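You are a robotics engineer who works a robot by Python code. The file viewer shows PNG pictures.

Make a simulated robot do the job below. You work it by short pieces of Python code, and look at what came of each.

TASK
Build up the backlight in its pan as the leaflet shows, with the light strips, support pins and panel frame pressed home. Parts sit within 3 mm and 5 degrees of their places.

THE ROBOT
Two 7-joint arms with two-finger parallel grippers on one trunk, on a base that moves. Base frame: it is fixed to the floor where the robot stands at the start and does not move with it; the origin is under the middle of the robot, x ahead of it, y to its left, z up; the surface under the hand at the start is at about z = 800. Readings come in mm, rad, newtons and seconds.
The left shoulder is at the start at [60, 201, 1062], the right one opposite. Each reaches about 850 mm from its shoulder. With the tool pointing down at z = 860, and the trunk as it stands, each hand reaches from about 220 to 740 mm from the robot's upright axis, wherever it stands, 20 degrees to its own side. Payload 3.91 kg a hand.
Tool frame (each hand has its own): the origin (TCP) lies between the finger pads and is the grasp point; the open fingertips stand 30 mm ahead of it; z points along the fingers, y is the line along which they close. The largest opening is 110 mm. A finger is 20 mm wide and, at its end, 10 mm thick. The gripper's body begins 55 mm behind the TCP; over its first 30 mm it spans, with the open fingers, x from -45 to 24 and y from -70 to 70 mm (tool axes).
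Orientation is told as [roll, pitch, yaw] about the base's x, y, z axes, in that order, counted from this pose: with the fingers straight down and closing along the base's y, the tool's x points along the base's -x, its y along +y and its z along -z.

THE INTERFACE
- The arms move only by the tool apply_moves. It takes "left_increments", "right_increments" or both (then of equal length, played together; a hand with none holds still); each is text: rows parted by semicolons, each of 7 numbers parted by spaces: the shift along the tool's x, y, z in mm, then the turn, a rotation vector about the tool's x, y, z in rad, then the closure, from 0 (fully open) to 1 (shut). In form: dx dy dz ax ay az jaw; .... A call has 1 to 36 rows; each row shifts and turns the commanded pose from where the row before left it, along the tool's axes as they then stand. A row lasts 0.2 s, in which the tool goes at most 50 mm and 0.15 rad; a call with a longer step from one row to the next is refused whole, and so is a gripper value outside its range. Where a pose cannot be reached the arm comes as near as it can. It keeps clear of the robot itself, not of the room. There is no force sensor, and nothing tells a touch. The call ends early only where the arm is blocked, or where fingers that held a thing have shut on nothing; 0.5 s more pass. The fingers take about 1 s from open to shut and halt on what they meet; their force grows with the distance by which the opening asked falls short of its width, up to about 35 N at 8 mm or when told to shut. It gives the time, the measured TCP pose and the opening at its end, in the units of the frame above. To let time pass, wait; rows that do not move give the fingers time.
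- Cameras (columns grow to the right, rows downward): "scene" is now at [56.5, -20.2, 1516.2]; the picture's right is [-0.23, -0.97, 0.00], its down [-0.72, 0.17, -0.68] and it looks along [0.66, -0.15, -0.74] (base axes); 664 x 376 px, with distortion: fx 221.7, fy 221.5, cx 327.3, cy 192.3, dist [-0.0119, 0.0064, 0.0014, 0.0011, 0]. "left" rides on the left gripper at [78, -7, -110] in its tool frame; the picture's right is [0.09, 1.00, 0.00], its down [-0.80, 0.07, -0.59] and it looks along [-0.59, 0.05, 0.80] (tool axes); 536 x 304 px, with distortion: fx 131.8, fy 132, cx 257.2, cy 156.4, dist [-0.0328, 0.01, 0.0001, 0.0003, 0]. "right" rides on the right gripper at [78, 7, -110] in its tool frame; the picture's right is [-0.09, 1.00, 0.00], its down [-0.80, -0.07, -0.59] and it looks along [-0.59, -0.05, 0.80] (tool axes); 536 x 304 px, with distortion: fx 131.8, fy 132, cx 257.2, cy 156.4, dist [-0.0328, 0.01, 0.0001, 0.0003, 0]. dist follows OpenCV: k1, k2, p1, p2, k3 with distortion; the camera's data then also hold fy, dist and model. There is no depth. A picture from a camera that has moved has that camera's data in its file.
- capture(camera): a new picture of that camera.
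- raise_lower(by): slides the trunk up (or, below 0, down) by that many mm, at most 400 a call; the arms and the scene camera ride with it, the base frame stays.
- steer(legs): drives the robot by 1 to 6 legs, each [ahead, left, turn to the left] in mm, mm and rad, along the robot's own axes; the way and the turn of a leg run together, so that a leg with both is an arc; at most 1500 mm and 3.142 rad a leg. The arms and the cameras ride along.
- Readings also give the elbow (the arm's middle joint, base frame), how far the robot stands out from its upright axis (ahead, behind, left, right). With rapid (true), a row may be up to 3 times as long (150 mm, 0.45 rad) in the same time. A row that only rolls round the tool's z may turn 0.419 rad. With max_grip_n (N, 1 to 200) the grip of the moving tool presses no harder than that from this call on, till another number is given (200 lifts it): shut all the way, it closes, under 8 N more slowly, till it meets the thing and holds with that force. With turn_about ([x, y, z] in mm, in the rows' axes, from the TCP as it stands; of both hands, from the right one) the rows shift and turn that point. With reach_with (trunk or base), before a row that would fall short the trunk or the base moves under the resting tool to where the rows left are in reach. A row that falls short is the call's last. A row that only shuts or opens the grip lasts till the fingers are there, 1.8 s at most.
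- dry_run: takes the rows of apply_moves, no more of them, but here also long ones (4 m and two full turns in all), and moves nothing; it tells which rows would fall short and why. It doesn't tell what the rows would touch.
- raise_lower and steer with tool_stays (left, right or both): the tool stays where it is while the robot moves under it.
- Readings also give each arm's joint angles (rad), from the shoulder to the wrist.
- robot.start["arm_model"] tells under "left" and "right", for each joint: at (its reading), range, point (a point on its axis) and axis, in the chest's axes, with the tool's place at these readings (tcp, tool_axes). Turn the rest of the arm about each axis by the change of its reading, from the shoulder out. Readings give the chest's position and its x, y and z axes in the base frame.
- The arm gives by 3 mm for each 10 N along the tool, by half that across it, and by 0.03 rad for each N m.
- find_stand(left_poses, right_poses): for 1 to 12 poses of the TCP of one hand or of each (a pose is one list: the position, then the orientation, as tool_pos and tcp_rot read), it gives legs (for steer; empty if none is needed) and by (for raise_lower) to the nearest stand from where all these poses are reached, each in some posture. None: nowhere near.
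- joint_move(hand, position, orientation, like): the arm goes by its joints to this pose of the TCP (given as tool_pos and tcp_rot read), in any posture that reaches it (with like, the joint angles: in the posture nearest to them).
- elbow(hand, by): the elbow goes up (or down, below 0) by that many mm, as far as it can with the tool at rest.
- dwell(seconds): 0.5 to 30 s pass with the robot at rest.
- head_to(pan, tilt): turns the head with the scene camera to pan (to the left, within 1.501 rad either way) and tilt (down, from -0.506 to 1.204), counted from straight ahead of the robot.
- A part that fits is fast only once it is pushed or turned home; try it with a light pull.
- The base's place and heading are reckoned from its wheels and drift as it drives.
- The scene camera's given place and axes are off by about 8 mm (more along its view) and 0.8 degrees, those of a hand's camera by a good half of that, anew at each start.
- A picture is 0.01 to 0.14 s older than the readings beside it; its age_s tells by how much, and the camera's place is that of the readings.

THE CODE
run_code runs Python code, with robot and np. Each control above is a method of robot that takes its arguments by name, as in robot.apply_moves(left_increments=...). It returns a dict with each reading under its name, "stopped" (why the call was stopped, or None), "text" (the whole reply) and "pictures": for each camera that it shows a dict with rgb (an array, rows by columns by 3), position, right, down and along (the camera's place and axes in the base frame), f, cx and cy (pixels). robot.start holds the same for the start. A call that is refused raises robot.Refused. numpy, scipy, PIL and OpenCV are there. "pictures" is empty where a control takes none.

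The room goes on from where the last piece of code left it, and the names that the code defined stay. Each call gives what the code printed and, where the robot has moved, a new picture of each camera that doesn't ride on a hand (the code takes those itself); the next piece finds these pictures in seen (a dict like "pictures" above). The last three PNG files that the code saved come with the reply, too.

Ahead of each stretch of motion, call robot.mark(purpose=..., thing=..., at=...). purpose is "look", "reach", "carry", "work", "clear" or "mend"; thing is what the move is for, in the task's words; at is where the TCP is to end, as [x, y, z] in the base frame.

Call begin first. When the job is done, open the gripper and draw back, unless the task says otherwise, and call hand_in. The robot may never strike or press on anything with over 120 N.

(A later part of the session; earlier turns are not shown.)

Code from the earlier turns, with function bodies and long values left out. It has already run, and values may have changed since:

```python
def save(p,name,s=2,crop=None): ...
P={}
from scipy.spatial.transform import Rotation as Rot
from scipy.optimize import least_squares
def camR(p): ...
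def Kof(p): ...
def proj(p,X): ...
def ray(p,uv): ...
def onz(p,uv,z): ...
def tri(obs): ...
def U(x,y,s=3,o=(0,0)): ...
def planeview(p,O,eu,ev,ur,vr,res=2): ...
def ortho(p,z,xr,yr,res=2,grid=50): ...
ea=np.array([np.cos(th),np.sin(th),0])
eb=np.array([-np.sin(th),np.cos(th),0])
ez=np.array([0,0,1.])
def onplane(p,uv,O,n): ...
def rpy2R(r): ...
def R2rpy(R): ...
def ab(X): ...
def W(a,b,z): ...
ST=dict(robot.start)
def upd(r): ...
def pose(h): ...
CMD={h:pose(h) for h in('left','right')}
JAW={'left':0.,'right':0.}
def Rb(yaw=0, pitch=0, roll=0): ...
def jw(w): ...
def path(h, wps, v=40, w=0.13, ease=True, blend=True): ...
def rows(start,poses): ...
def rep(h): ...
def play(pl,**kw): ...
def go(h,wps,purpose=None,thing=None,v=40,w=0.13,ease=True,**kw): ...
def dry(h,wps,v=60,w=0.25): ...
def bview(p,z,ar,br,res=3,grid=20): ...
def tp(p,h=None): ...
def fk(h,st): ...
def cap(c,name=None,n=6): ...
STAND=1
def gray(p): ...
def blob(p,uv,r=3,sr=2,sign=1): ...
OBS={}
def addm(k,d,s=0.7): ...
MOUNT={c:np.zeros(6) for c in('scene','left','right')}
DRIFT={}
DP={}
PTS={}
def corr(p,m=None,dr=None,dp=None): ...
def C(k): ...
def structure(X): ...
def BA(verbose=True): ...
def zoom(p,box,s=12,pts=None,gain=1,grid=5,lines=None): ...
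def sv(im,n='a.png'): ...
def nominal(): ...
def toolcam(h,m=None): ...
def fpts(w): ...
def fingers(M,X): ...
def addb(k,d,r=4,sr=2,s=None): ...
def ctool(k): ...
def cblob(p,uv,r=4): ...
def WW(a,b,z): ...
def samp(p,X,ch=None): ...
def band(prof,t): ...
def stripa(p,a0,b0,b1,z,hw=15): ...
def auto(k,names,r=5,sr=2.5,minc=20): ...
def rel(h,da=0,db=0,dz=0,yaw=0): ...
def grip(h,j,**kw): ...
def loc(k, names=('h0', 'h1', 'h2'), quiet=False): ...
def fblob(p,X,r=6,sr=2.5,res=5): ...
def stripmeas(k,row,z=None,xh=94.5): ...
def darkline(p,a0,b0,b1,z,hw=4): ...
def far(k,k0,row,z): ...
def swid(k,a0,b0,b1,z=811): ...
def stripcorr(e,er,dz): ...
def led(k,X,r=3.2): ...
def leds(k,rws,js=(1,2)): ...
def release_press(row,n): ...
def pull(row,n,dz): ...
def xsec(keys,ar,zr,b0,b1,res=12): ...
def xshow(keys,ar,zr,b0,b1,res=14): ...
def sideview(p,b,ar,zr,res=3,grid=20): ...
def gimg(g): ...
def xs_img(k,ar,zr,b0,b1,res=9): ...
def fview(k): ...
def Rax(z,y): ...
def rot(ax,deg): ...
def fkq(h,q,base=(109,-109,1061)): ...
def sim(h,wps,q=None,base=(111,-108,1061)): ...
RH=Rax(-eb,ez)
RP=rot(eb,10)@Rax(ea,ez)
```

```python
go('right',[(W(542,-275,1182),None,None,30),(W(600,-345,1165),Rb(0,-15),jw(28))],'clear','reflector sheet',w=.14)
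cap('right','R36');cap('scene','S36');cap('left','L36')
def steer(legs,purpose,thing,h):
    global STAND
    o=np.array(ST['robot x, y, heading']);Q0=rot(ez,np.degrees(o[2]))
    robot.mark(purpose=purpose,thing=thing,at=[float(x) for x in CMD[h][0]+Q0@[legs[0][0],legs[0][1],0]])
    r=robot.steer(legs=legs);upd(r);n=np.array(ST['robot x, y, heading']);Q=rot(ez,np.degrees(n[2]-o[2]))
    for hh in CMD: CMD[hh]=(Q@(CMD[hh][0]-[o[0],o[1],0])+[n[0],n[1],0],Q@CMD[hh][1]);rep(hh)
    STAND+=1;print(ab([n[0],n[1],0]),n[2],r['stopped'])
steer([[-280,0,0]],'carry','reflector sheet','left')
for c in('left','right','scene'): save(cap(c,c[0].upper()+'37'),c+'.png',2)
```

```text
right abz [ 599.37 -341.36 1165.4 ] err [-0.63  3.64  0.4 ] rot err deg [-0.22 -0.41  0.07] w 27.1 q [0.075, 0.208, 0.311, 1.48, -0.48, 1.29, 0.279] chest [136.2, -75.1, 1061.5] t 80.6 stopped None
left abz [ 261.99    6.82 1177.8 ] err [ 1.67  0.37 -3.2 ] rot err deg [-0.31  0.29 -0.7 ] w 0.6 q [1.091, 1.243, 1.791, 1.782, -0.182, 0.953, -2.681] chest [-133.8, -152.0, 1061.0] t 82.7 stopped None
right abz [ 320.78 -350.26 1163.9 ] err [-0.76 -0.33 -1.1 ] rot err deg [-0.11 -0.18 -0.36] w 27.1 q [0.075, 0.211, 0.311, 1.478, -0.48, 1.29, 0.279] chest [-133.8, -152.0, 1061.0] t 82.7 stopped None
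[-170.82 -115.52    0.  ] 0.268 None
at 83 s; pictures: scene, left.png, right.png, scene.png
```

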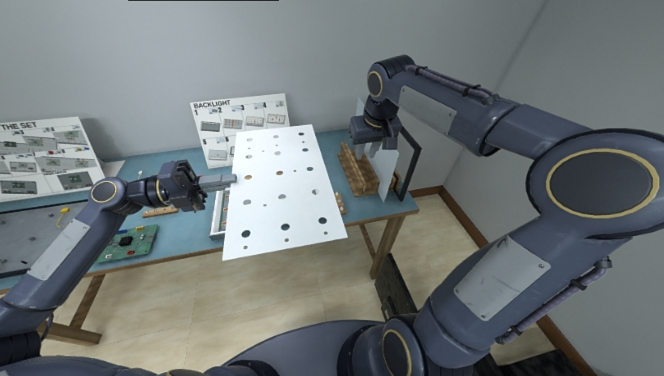

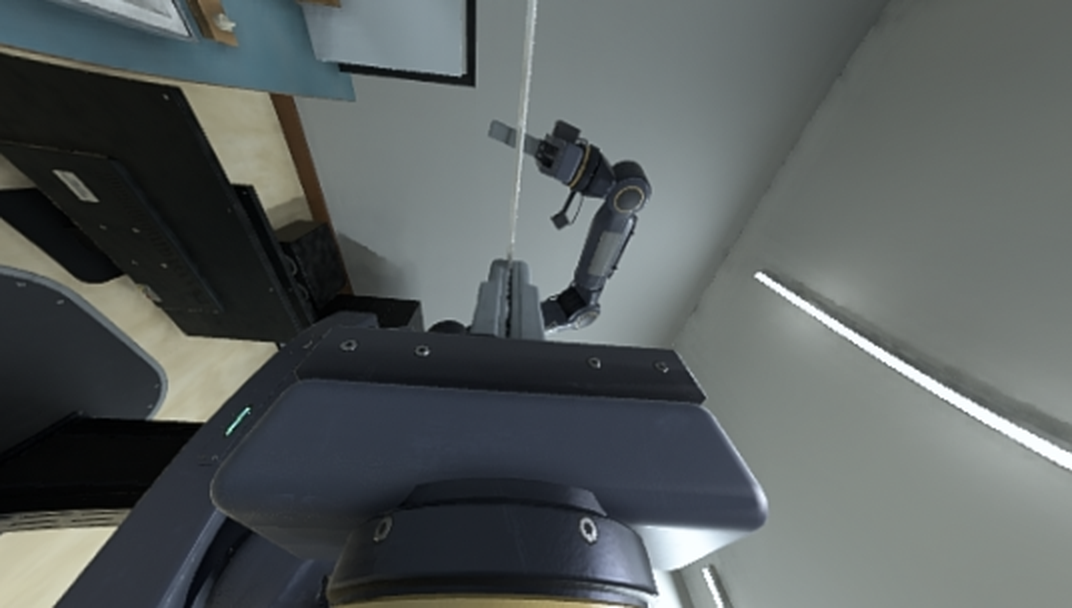

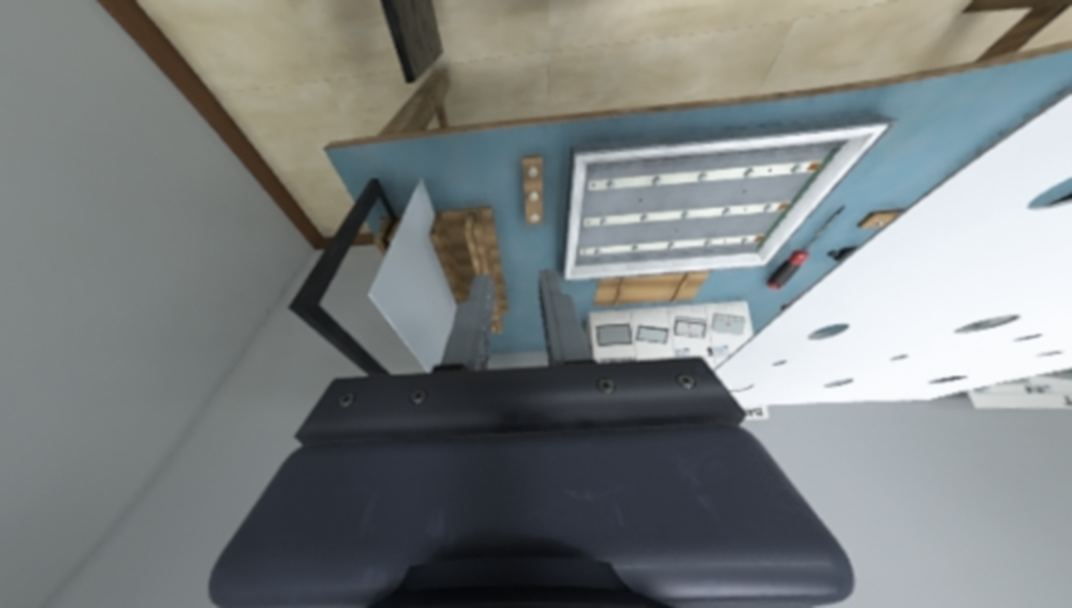

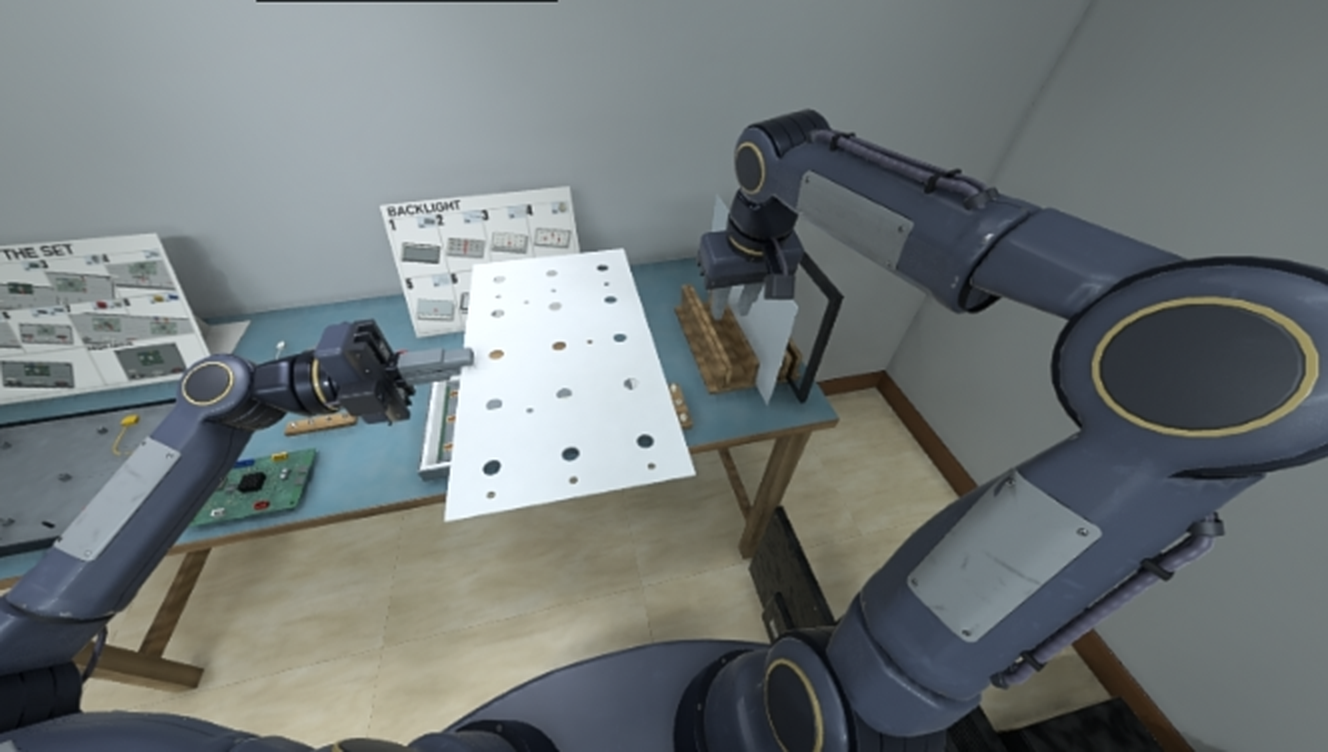

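```python
RP=rot(ez,.5)@rot(eb,9.5)@Rax(ea,ez)
d=dry('left',[(W(378,-37,890),RP),(W(381,-37,853),RP)]);d2=dry('right',[(W(490,-270,985),Rb(0,-15))])
if 'every' in d['text'] and 'every' in d2['text']:
    pl={'left':path('left',[(W(378,-37,890),RP)],v=35,w=.115),'right':[(CMD['right'][0],CMD['right'][1],JAW['right'])]*6+path('right',[(W(490,-270,985),Rb(0,-15))],v=32)}
    robot.mark(purpose='carry',thing='reflector sheet',at=[float(x) for x in W(378,-37,890)])
    play(pl)
    for c in('left','right','scene'): save(cap(c,c[0].upper()+'38'),c+'.png',3)
```

```text
7 every row is in reach
5 every row is in reach
left abz [376.67 -38.5  885.5 ] err [-1.33 -1.5  -4.5 ] rot err deg [ 0.06  0.4  -0.67] w 0.6 q [0.4, 1.388, 0.689, 2.037, -0.052, -1.55, -2.623] chest [-133.4, -152.3, 1061.2] t 86.8 stopped None
right abz [ 485.71 -270.63  985.8 ] err [-4.29 -0.63  0.8 ] rot err deg [-0.11 -0.3  -0.25] w 27.1 q [-0.031, 0.869, 0.227, 1.098, -0.653, 1.049, 0.415] chest [-133.4, -152.3, 1061.2] t 86.8 stopped None
at 87 s; pictures: scene, left.png, right.png, scene.png
```

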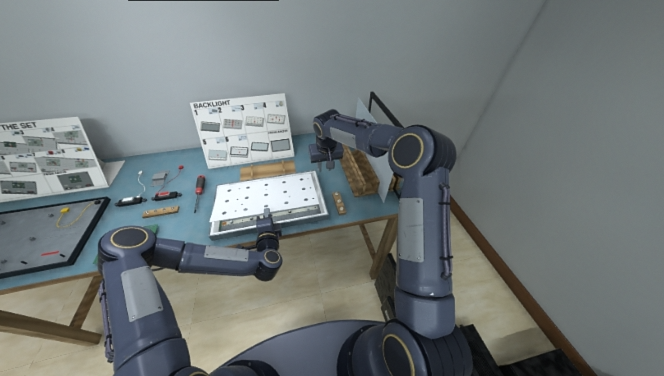

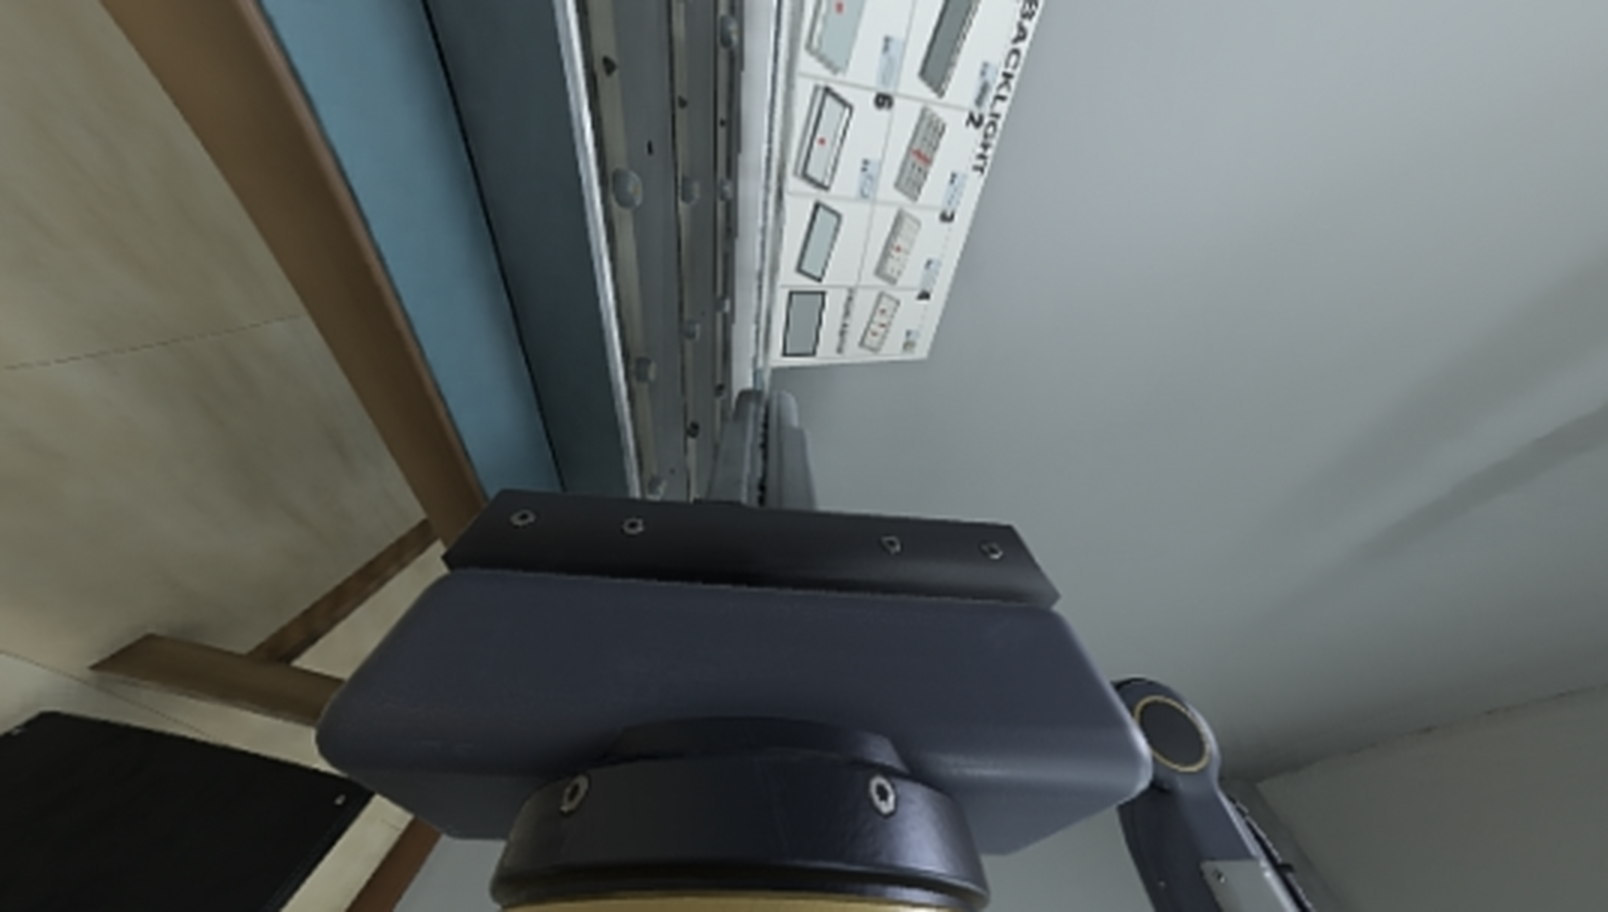

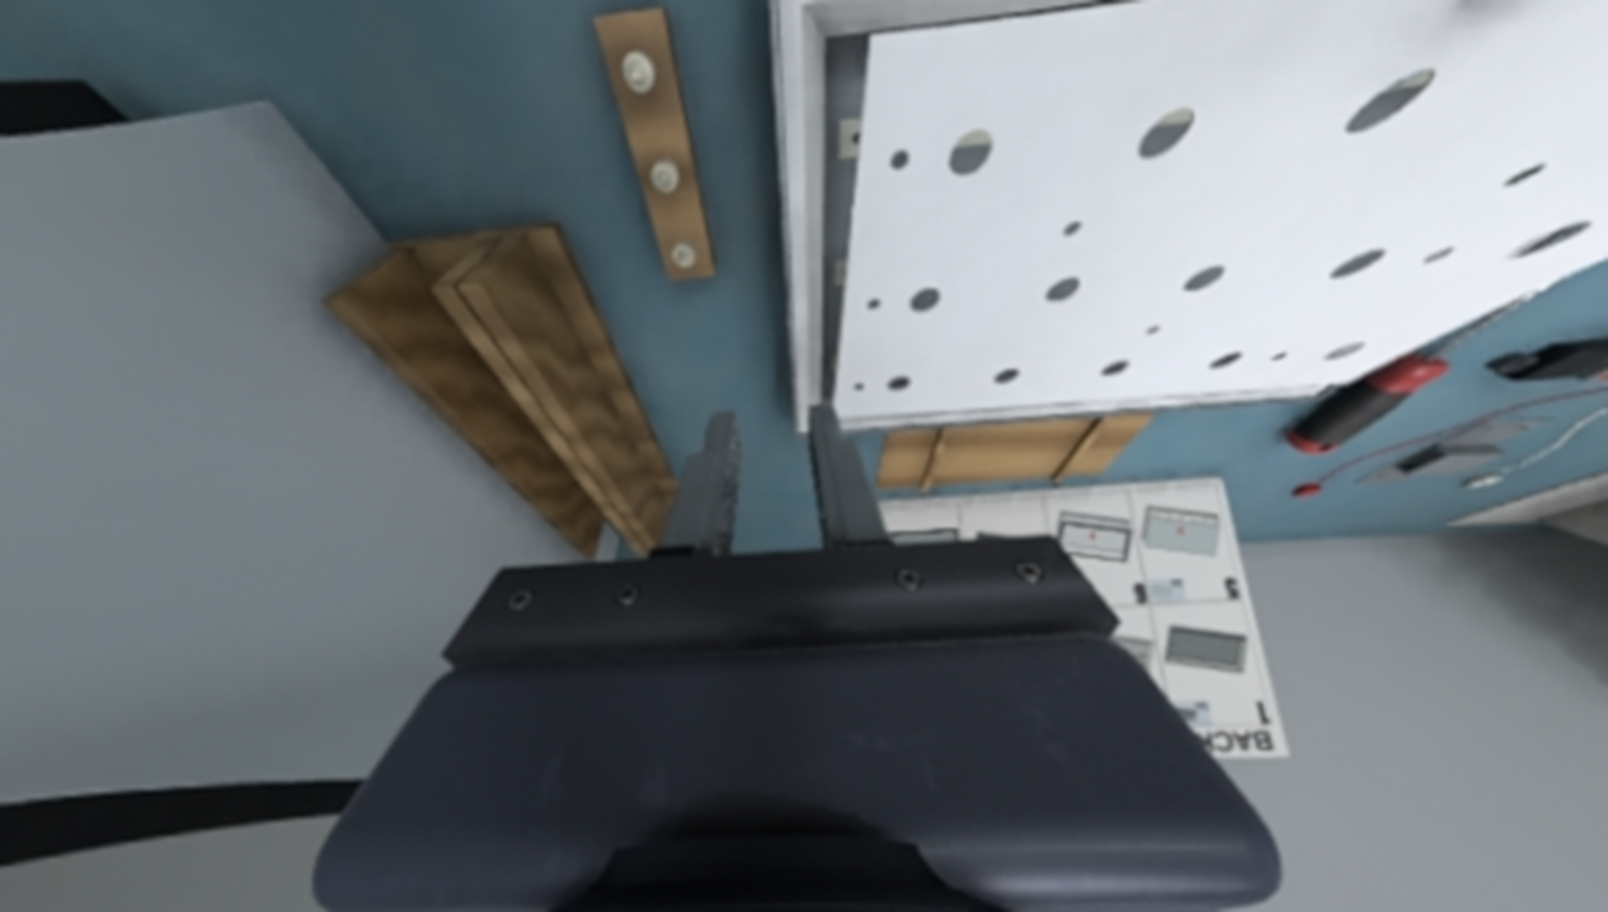

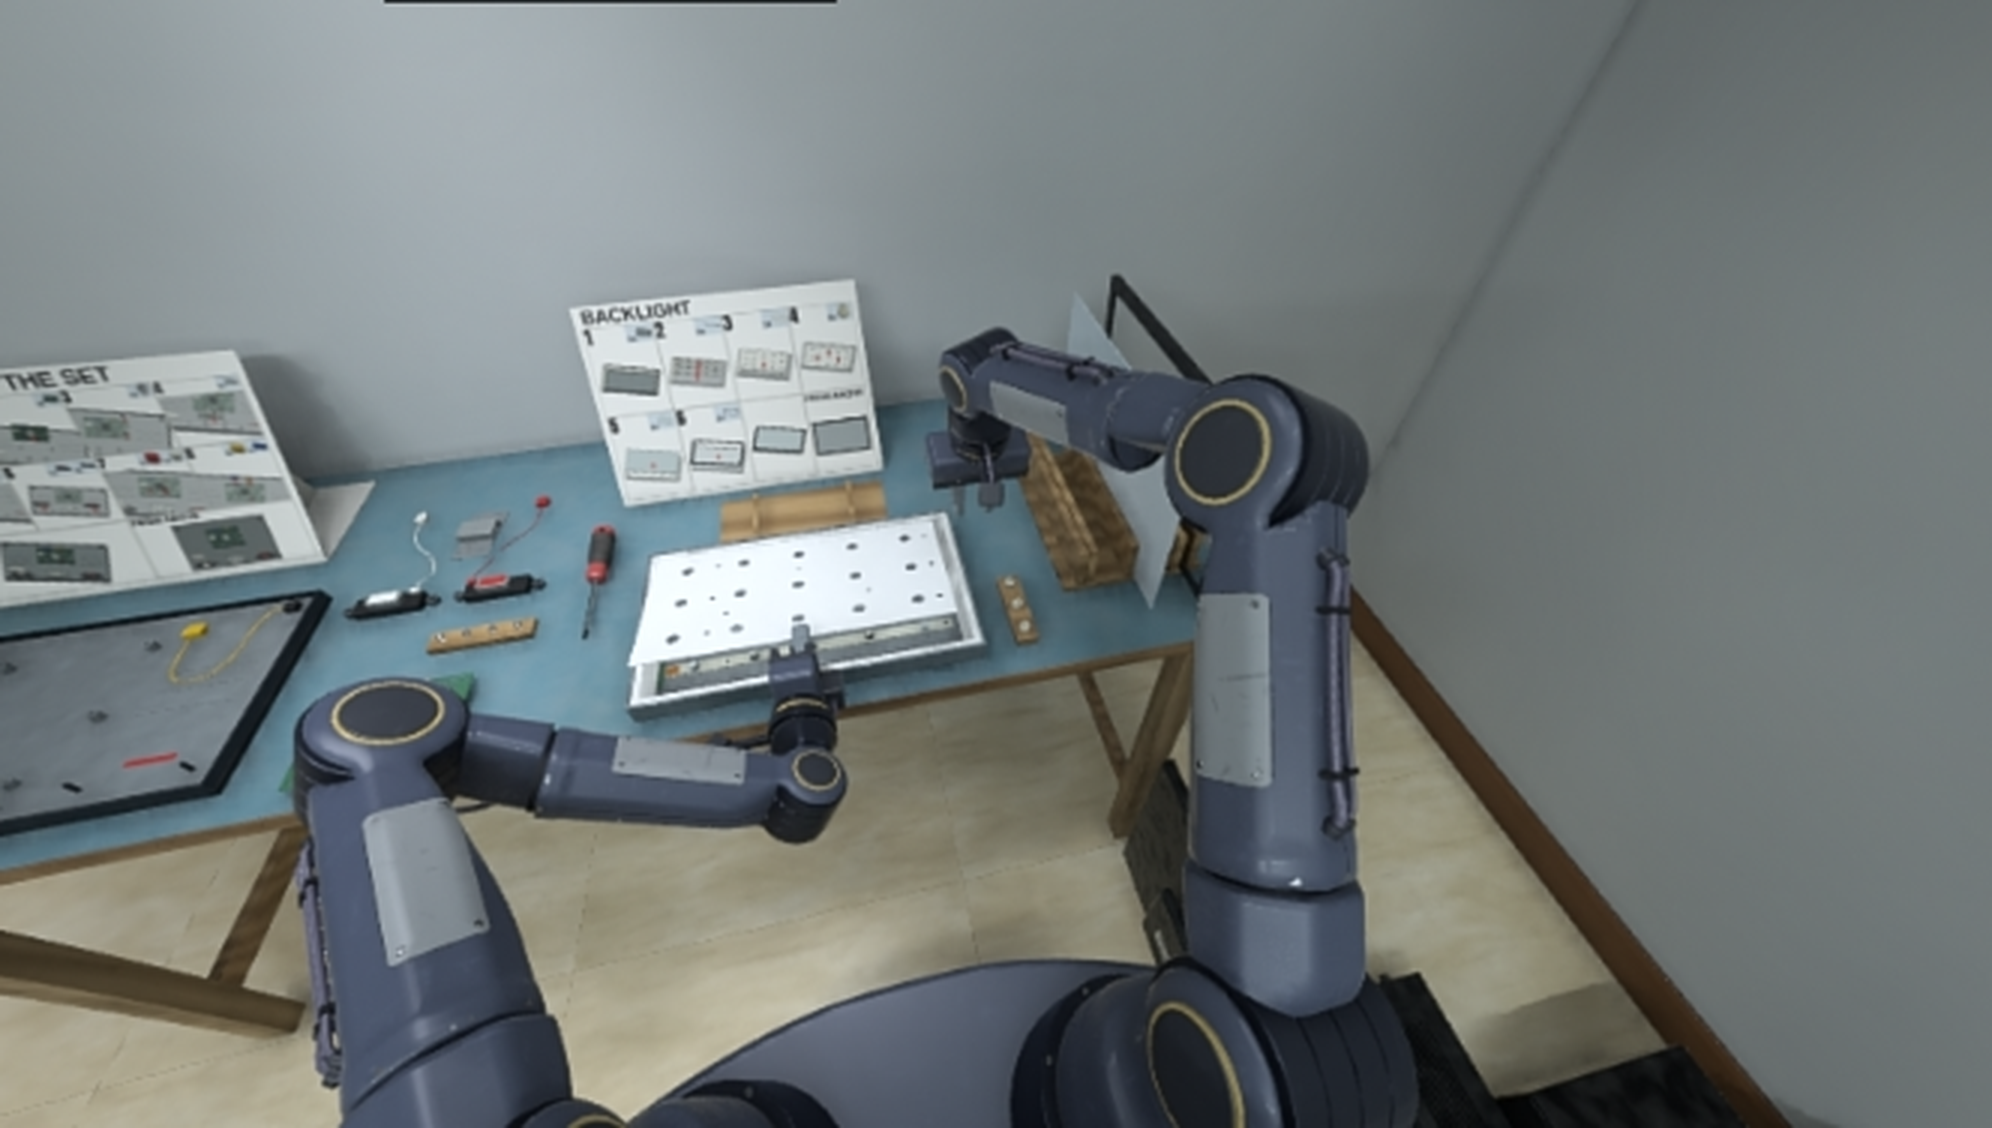

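```python
_BA=BA
def BA1(v=False):
    global STAND
    s=STAND;STAND=1
    try:_BA(v)
    finally: STAND=s
addb('L38',dict(h0=(650,148,3),pl0=(609,65,4),pl1=(683,103,3),pl2=(723,122,2)),sr=1,s=.4)
addm('S38',dict(cnl=(627,708),cnr=(988,645),cfr=(948,511),red=(543,502),tip=(585,639)))
addm('R38',dict(red=(1307,490),cfr=(797,433)))
auto('R37',['h0','h2','pl0','pl1','pr0','pr1','pr2'],r=7,sr=3,minc=10)
auto('R32',['h1','h2','pl1','pl2','pr1','pr2'],r=6,sr=2.5,minc=10)
auto('R33',['h0','h1','pl0','pl1'],r=7,sr=2.5,minc=10)
auto('R36',['h1','pl2','pr2'],r=6,sr=2.5,minc=10)
def addw(k,d):
    for n,xy in d.items():
        im=(P[k]['f32'] if 'f32' in P[k] else P[k]['rgb'].astype(np.float32));q={'f32':-np.clip(im.min(2),0,xy[3] if len(xy)>3 else 255)[...,None]}
        OBS[k,n]=(U(*xy[:2]),.5)
addm('R38',dict(pin0=(638.5,72),pin1=(664.5,176),pin2=(683.5,255)),.5);addm('R30',dict(pin2=(904,80)),.5);addm('R32',dict(pin2=(889,98),pin1=(893,23)),.5);addm('R3',dict(pin0=(768,156),pin1=(771,206),pin2=(774,252)),.5);addm('L1',dict(pin0=(344,15),pin1=(376,97),pin2=(402,163)),.5);addm('L30',dict(pin0=(499,351),pin1=(489,321),pin2=(480,288)),.5);addm('L0',dict(pin0=(457,291),pin1=(482,331),pin2=(503,369)),.5)
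BA1();print({s:(ab(rot(ez,np.degrees(d[2]))@W(503,-37,0)+[d[0],d[1],0])-[503,-37,0],np.degrees(d[2])) for s,d in DRIFT.items()})
for n in('h0','h1','h2','pin0','pin1','pin2'):print(n,ab(PTS[n]))
print(MOUNT)
def panframe():
    u=PTS['h0']-PTS['h2'];u[2]=0;u/=np.linalg.norm(u);v=np.cross(u,ez);c=(PTS['h0']+PTS['h2'])/4+PTS['h1']/2;return c,np.array([v,u,ez]).T
HOLES=np.array([[v,u,0] for v in(-70,0,70) for u in(-150,-75,0,75,150)],float)
def pblob(p,X,R,r=12,sr=5,res=3):
    n=int((r+sr+1)*res);t=np.arange(-n,n+1)/res;G=X+t[:,None,None]*R[:,0]+t[None,:,None]*R[:,1];uv=proj(p,G);H,Wd=p['rgb'].shape[:2]
    if uv.min()<0 or uv[...,0].max()>Wd-1 or uv[...,1].max()>H-1: return None
    g=samp(p,G);bg=np.percentile(g,70);lo=g.min()
    if bg-lo<25: return None
    d=np.clip((bg-g)/(bg-lo)*2-.3,0,1);w=d*(np.hypot(t[:,None],t[None,:])<r+sr)
    return X+(w*t[:,None]).sum()/w.sum()*R[:,0]+(w*t[None,:]).sum()/w.sum()*R[:,1]
def fitsheet(ks,c,R,skip=()):
    for it in range(3):
        ob=[]
        for k in ks:
            p=C(k)
            for i,hh in enumerate(HOLES):
                X=pblob(p,c+R@hh,R,11,6 if it==0 else 2)
                if X is not None and (k,i) not in skip: ob.append((p,hh,proj(p,X)))
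        f=lambda x:np.concatenate([proj(p,c+x[:3]+Rot.from_rotvec(x[3:]).as_matrix()@R@hh)-uv for p,hh,uv in ob])/.2
        s=least_squares(f,np.zeros(6),loss='soft_l1',x_scale=[1,1,1,.01,.01,.01]);c=c+s.x[:3];R=Rot.from_rotvec(s.x[3:]).as_matrix()@R
    print(len(ob),'rms',np.sqrt(np.mean(s.fun**2))*.2);return c,R
def report(c,R,hv=107,hu=194.5):
    pc,pR=panframe();print('rot(a,b,z)',np.degrees(Rot.from_matrix(pR.T@R).as_euler('xyz')))
    for v,u in((1,1),(1,-1),(-1,1),(-1,-1)):
        X=c+R@[v*hv,u*hu,0];e=pR.T@(X-pc)-[v*hv,u*hu,0];print(' corner',('far' if v>0 else 'near'),('L' if u>0 else 'R'),e[:2],'z %.1f'%X[2])
t,R=ctool('L38');print(ab(t));Rs=rot(eb,1)@np.array([R[:,2],R[:,0],R[:,1]]).T;c0=t+Rs[:,0]*124.5
for ks in(['R38'],['R38','S38']):
    c,Rs2=fitsheet(ks,c0,Rs);report(c,Rs2);print('in tool',R.T@(c-t))
```

```text
far L38 pl2 [0.91 0.5 ] 17.63889
h0 [ 3.01 -5.9 ] 18; h2 [ 2.39 -6.32] 18; pl0 [ 3.24 -5.58] 37; pl1 [-7.86 -3.44] 50; pr0 [-7.88 -3.47] 28; pr1 [ 7.26 -5.55] 11; pr2 [-7.53 -4.77] 24; 
h1 [ 1.12 -0.79] 53; h2 [ 1.1  -0.67] 64; pl1 [1.06 1.13] 88; pl2 [0.9  1.01] 61; pr1 [1.13 0.48] 72; pr2 [0.7  0.16] 52; 
h0 [0.74 3.44] 42; h1 [0.85 3.67] 56; pl0 [0.87 5.08] 74; pl1 [0.4  4.85] 37; 
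h1 [ 1.1  -1.16] 55; pl2 [ 0.8  -0.32] 77; pr2 [ 0.45 -1.13] 37; 
{0: (array([ 0.02, -0.03,  0.  ]), np.float64(0.07797421556164018)), 2: (array([-2.61,  4.81,  0.  ]), np.float64(0.34705148365050736))}
h0 [467.15  52.65 808.69]
h1 [537.41 -37.11 808.68]
h2 [ 467.66 -127.28  808.68]
pin0 [ 397.65 -317.37  820.6 ]
pin1 [ 437.7  -317.75  819.15]
pin2 [ 478.07 -317.38  820.03]
{'scene': array([10.54,  3.67, -9.27, -0.01,  0.  , -0.  ]), 'left': array([ 3.92,  5.25, -7.09,  0.  , -0.  , -0.01]), 'right': array([-1.29, -2.54, -1.83,  0.  ,  0.  ,  0.  ])}
[373.61 -34.49 885.71]
12 rms 0.10114330707645297
rot(a,b,z) [ 0.13 10.57 -0.27]
 corner far L [-7.09  5.6 ] z 846.0
 corner far R [-9.07  5.6 ] z 845.1
 corner near L [-3.45  6.58] z 885.3
 corner near R [-5.43  6.58] z 884.4
in tool [  3.24   0.79 124.22]
27 rms 0.10934827280007789
rot(a,b,z) [ 0.05 10.48 -0.27]
 corner far L [-7.15  5.52] z 845.9
 corner far R [-9.07  5.53] z 845.6
 corner near L [-3.57  6.53] z 884.9
 corner near R [-5.5   6.53] z 884.5
in tool [  3.18   0.79 124.16]
at 87 s; pictures: none, as the robot has not moved
```

```python
for n in('pl1','pr0','pr1','pr2'): del OBS['R37',n]
BA1()
p_,R_=rel('left',6.5,-6,-25,.27)
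go('left',[(p_,rot(eb,.7)@R_)],'carry','reflector sheet',v=10)
def same(k,k0):
    P[k]=dict(P[k]);
    for f in('position','right','down','along'): P[k][f]=P[k0][f]
    if k0 in DP: DP[k]=DP[k0]
def sheetnow(n,guess=None):
    global c,Rs2
    for cc in('left','right','scene'): cap(cc,cc[0].upper()+str(n))
    same('R%s'%n,'R38');same('S%s'%n,'S38')
    t,R=ctool('L%s'%n);print('tool',ab(t))
    if guess is None: Rs=rot(eb,.6)@np.array([R[:,2],R[:,0],R[:,1]]).T;c0=t+R@[3.2,.8,124.2]
    else: c0,Rs=guess
    c,Rs2=fitsheet(['R%s'%n,'S%s'%n],c0,Rs);report(c,Rs2);print('in tool',R.T@(c-t))
sheetnow(39);save(P['R39'],'a.png',3);save(P['L39'],'b.png',3)
```

```text
left abz [380.24 -45.67 861.6 ] err [-4.26 -2.67 -3.4 ] rot err deg [-0.3   0.21 -0.71] w 0.6 q [0.377, 1.447, 0.653, 1.976, -0.073, -1.55, -2.595] chest [-133.3, -152.3, 1061.2] t 88.0 stopped None
tool [379.48 -41.79 862.36]
28 rms 0.10663414779015473
rot(a,b,z) [-0.3  10.79 -0.01]
 corner far L [-4.35 -0.83] z 819.0
 corner far R [-4.06 -0.83] z 821.0
 corner near L [-0.57 -0.78] z 859.1
 corner near R [-0.28 -0.78] z 861.1
in tool [  2.84  -0.19 122.68]
at 88 s; pictures: scene, a.png, b.png
```

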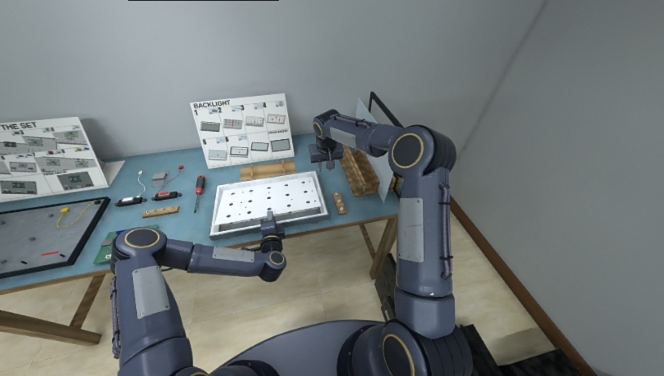

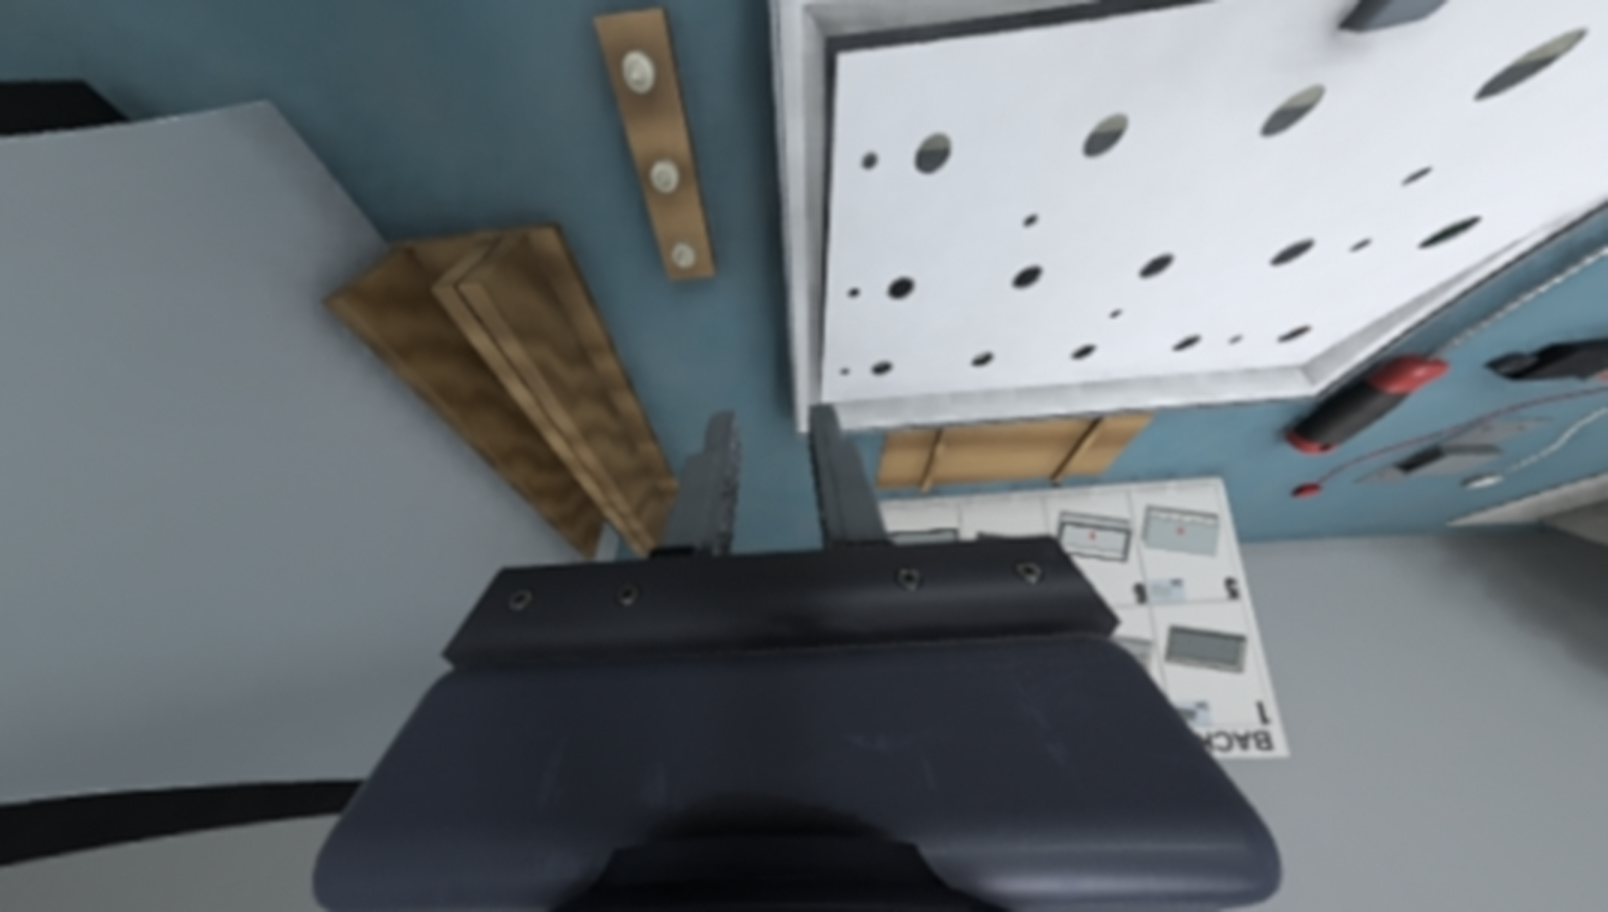

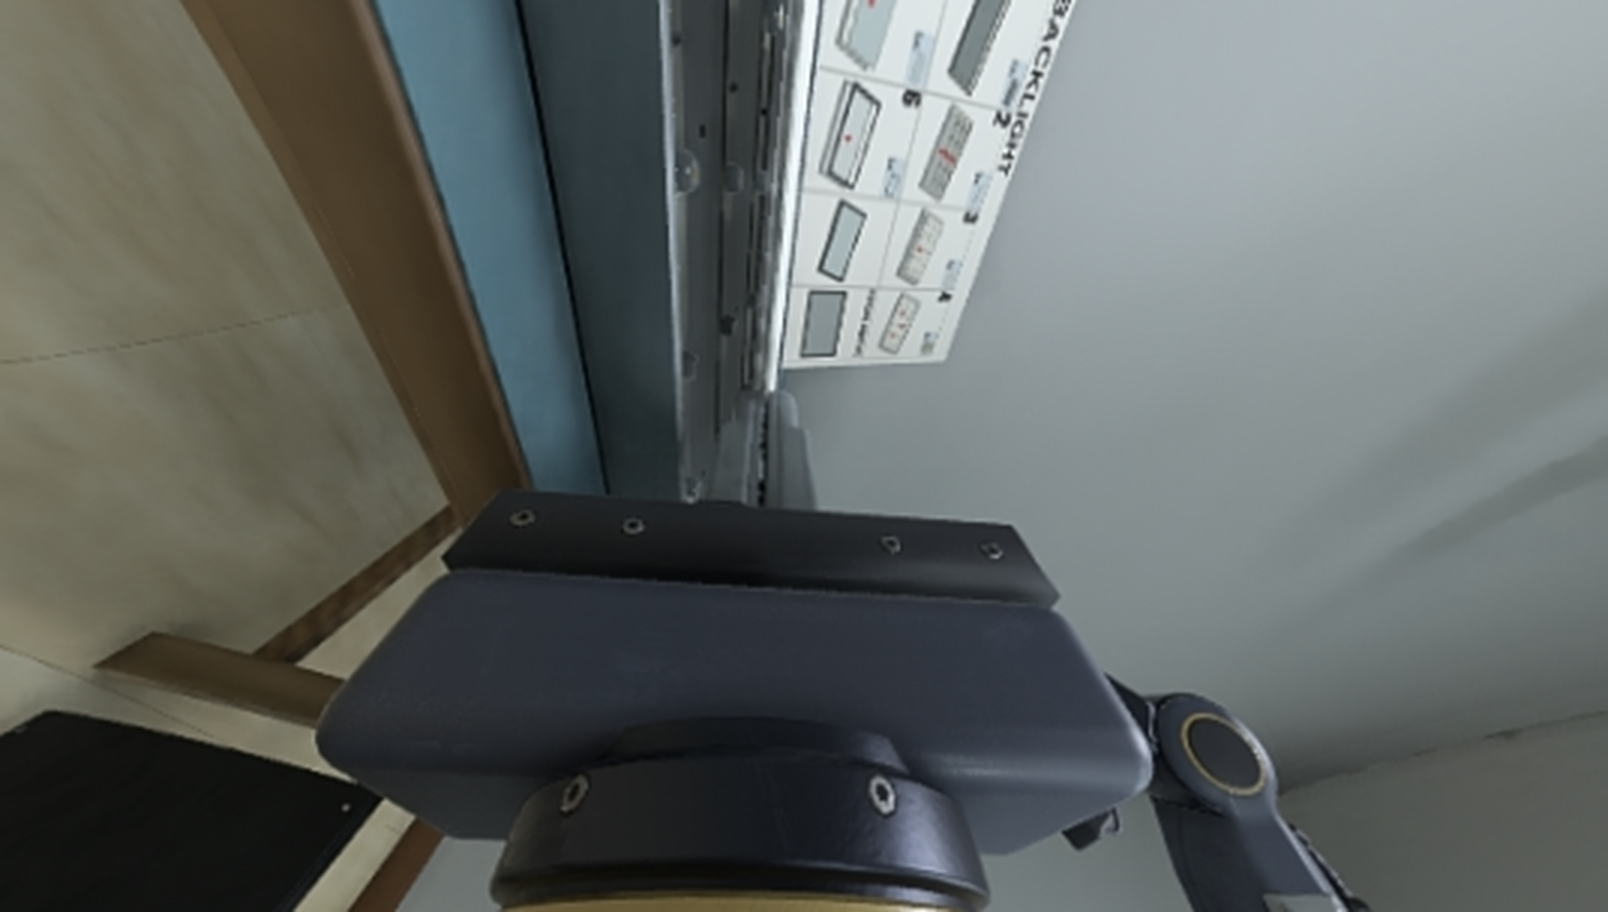

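```python
p1,R_=rel('left',4,.8,-3);p2,_=rel('left',4.5,.8,-8.5);R_=rot(ea,.3)@R_
go('left',[(p1,R_),(p2,R_)],'carry','reflector sheet',v=4,ease=False)
sheetnow(40);sv(zoom(P['R40'],(260,0,536,150),7,grid=0),'a.png');save(P['L40'],'b.png',3)
```

```text
left abz [386.67 -44.08 854.5 ] err [-2.33 -1.88 -2.  ] rot err deg [-0.03  0.28 -0.65] w 0.6 q [0.374, 1.459, 0.635, 1.948, -0.084, -1.536, -2.588] chest [-133.6, -152.4, 1061.2] t 88.9 stopped None
tool [383.13 -40.67 855.45]
28 rms 0.1762558186184563
rot(a,b,z) [ 0.09 10.32 -0.05]
 corner far L [ 0.88 -0.28] z 813.8
 corner far R [ 0.43 -0.28] z 813.2
 corner near L [ 4.34 -0.1 ] z 852.1
 corner near R [ 3.89 -0.1 ] z 851.5
in tool [  1.96  -0.54 123.79]
at 89 s; pictures: scene, a.png, b.png
```

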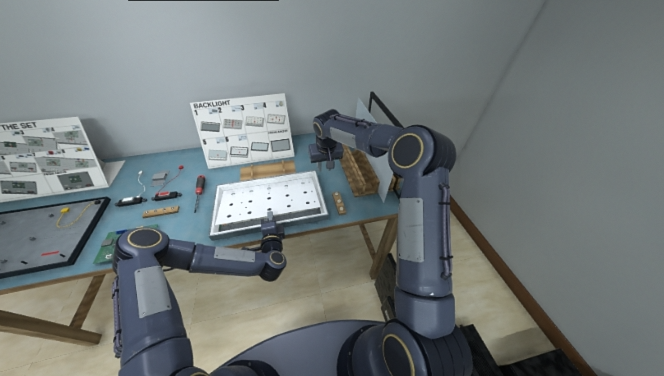

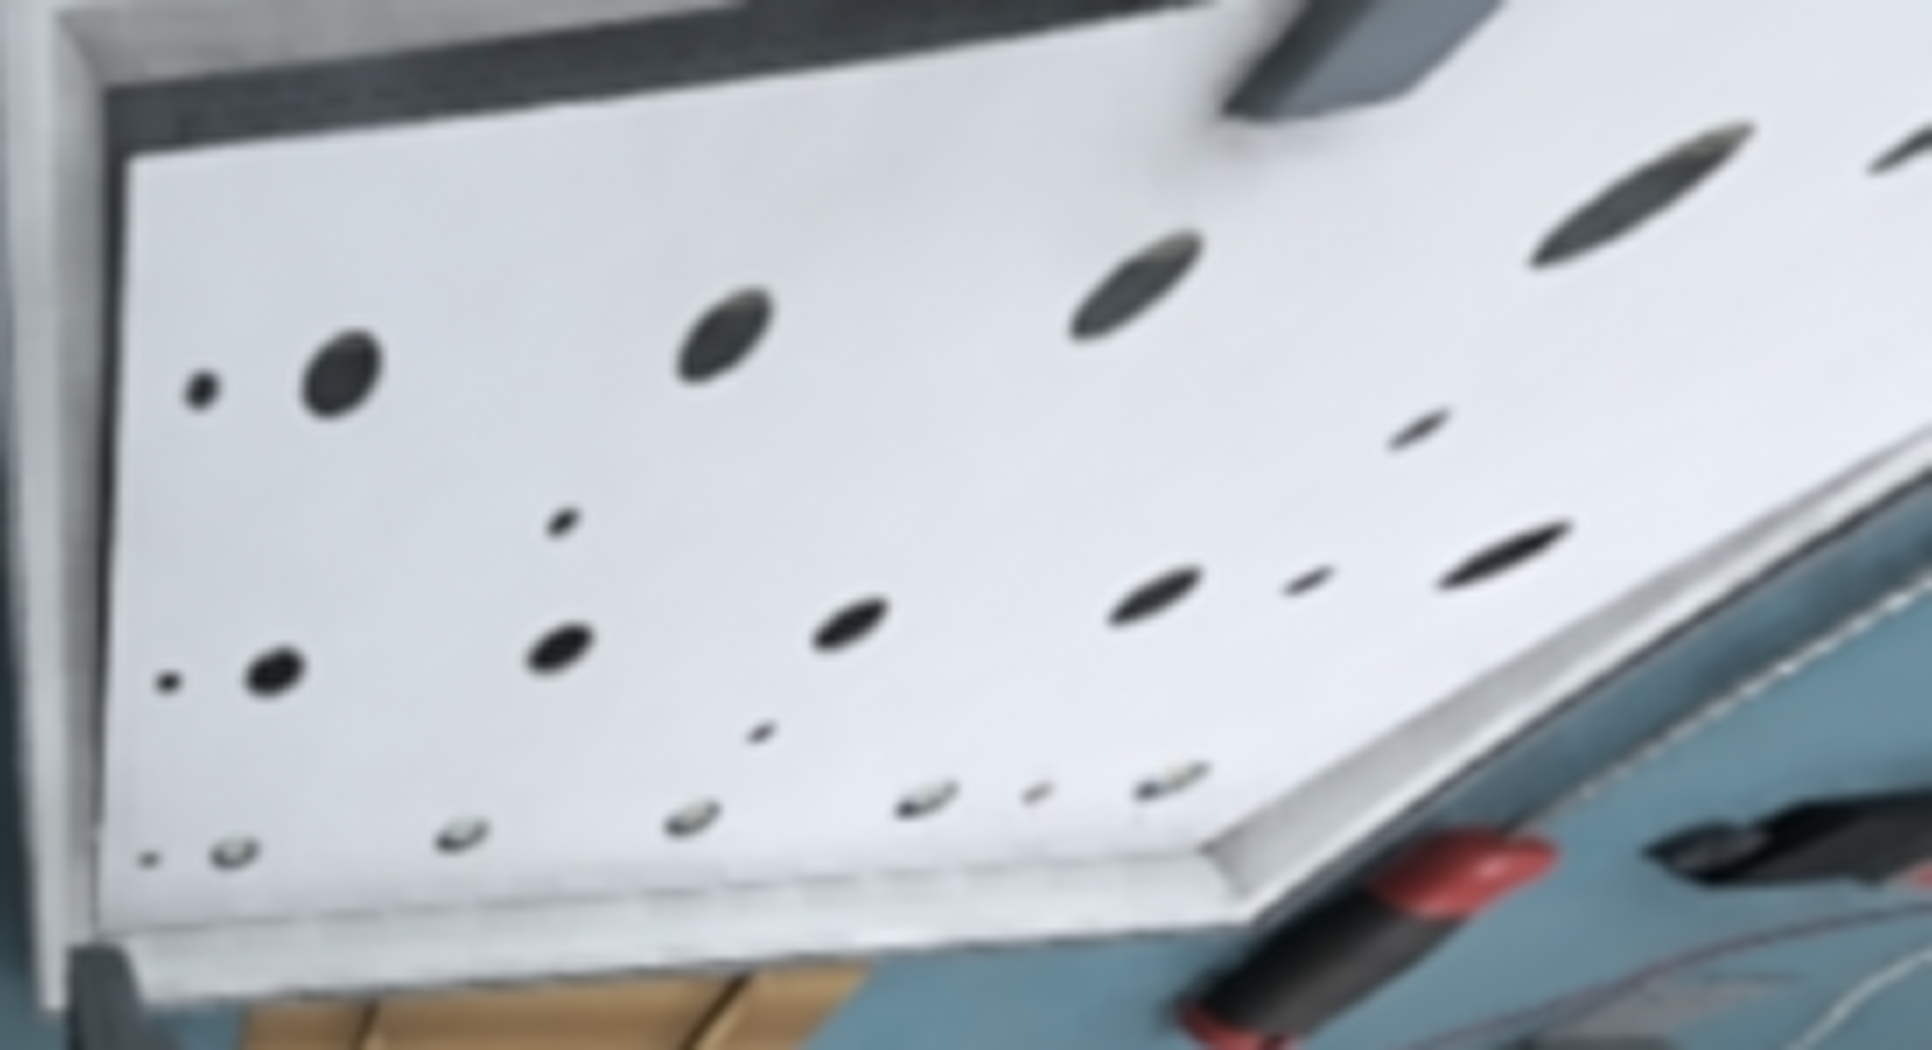

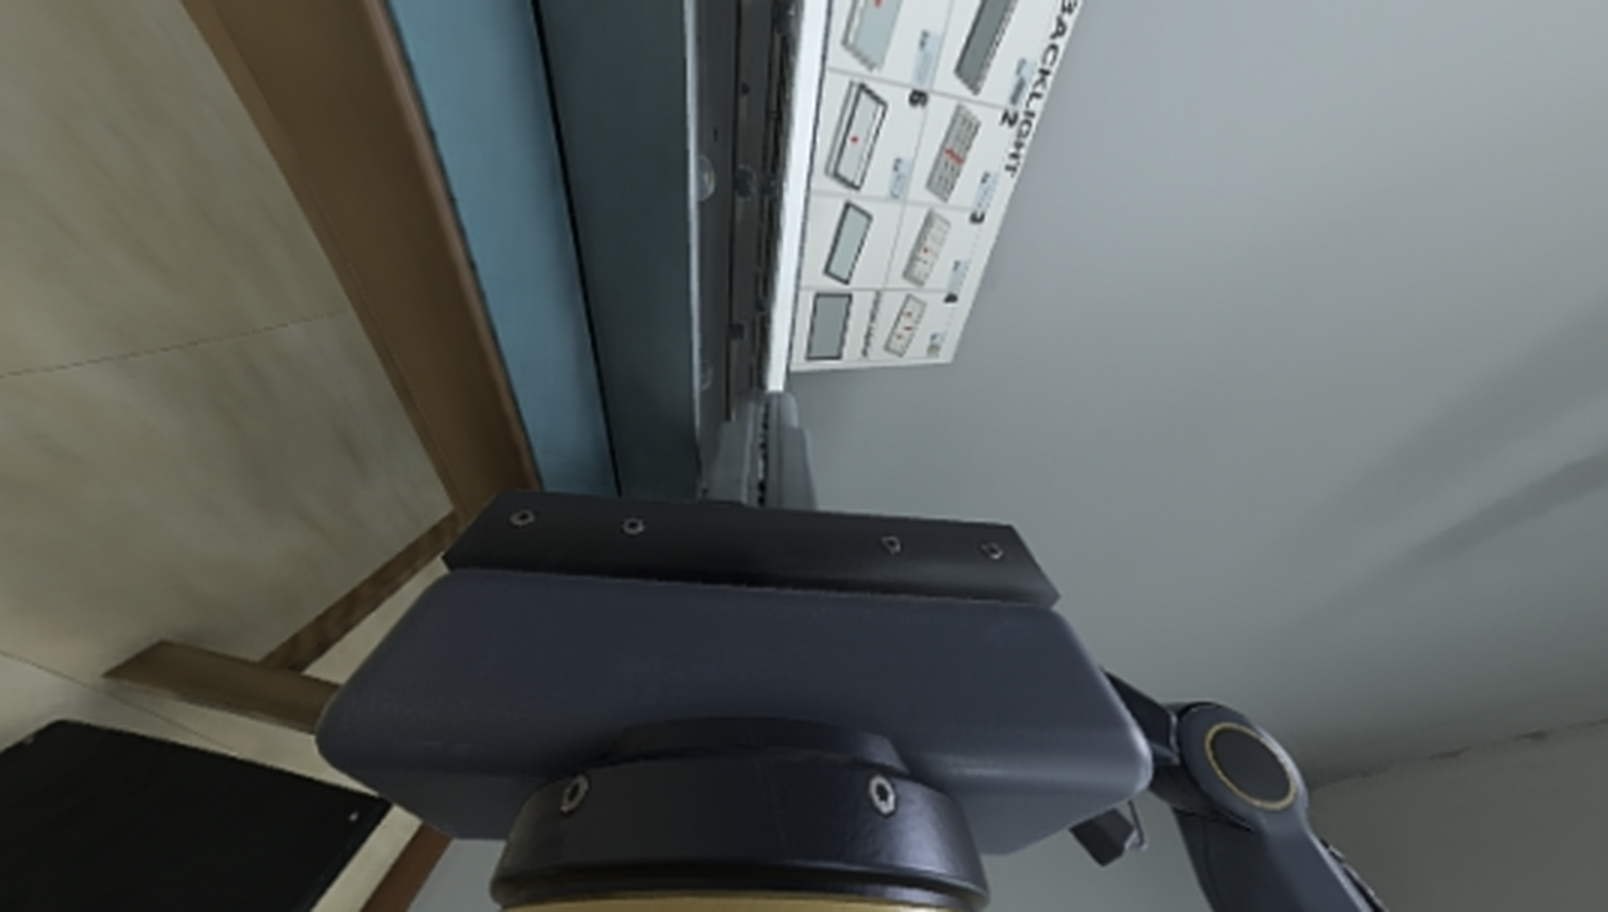

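```python
robot.mark(purpose='clear',thing='reflector sheet',at=[float(x) for x in W(350,-44,860)])
grip('left',jw(9))
def toolrel(h,x=0,y=0,z=0): return CMD[h][0]+CMD[h][1]@[x,y,z],CMD[h][1]
sheetnow(41,(c-ez*2,Rs2))
go('left',[rel('left',-8,0,0)],v=4,ease=False)
sheetnow(42,(c,Rs2));sv(np.vstack([zoom(P[k],(260,0,536,150),6,grid=0) for k in('R41','R42')]),'a.png')
```

```text
left abz [387.35 -45.4  854.2 ] err [-1.65 -3.2  -2.3 ] rot err deg [-0.03  0.28 -0.65] w 9.7 q [0.374, 1.457, 0.637, 1.946, -0.08, -1.532, -2.59] chest [-133.3, -152.3, 1061.2] t 89.7 stopped None
tool [385.55 -41.47 854.62]
29 rms 0.25469373404030854
rot(a,b,z) [-0.11  9.51 -0.1 ]
 corner far L [ 0.48 -0.56] z 812.8
 corner far R [-0.1  -0.55] z 813.5
 corner near L [ 3.43 -0.17] z 848.1
 corner near R [ 2.85 -0.17] z 848.9
in tool [  2.94  -1.87 120.89]
left abz [378.64 -43.9  853.7 ] err [-2.36 -1.7  -2.8 ] rot err deg [-0.03  0.28 -0.65] w 9.5 q [0.389, 1.468, 0.642, 1.97, -0.098, -1.555, -2.601] chest [-132.4, -151.2, 1062.0] t 90.5 stopped None
tool [376.52 -40.81 854.39]
28 rms 0.15019845561769912
rot(a,b,z) [-0.05  9.57 -0.17]
 corner far L [-1.49  0.26] z 811.7
 corner far R [-2.57  0.26] z 812.1
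 corner near L [1.49 0.88] z 847.3
 corner near R [0.41 0.88] z 847.7
in tool [  3.21  -1.58 127.76]
at 91 s; pictures: scene, a.png
```

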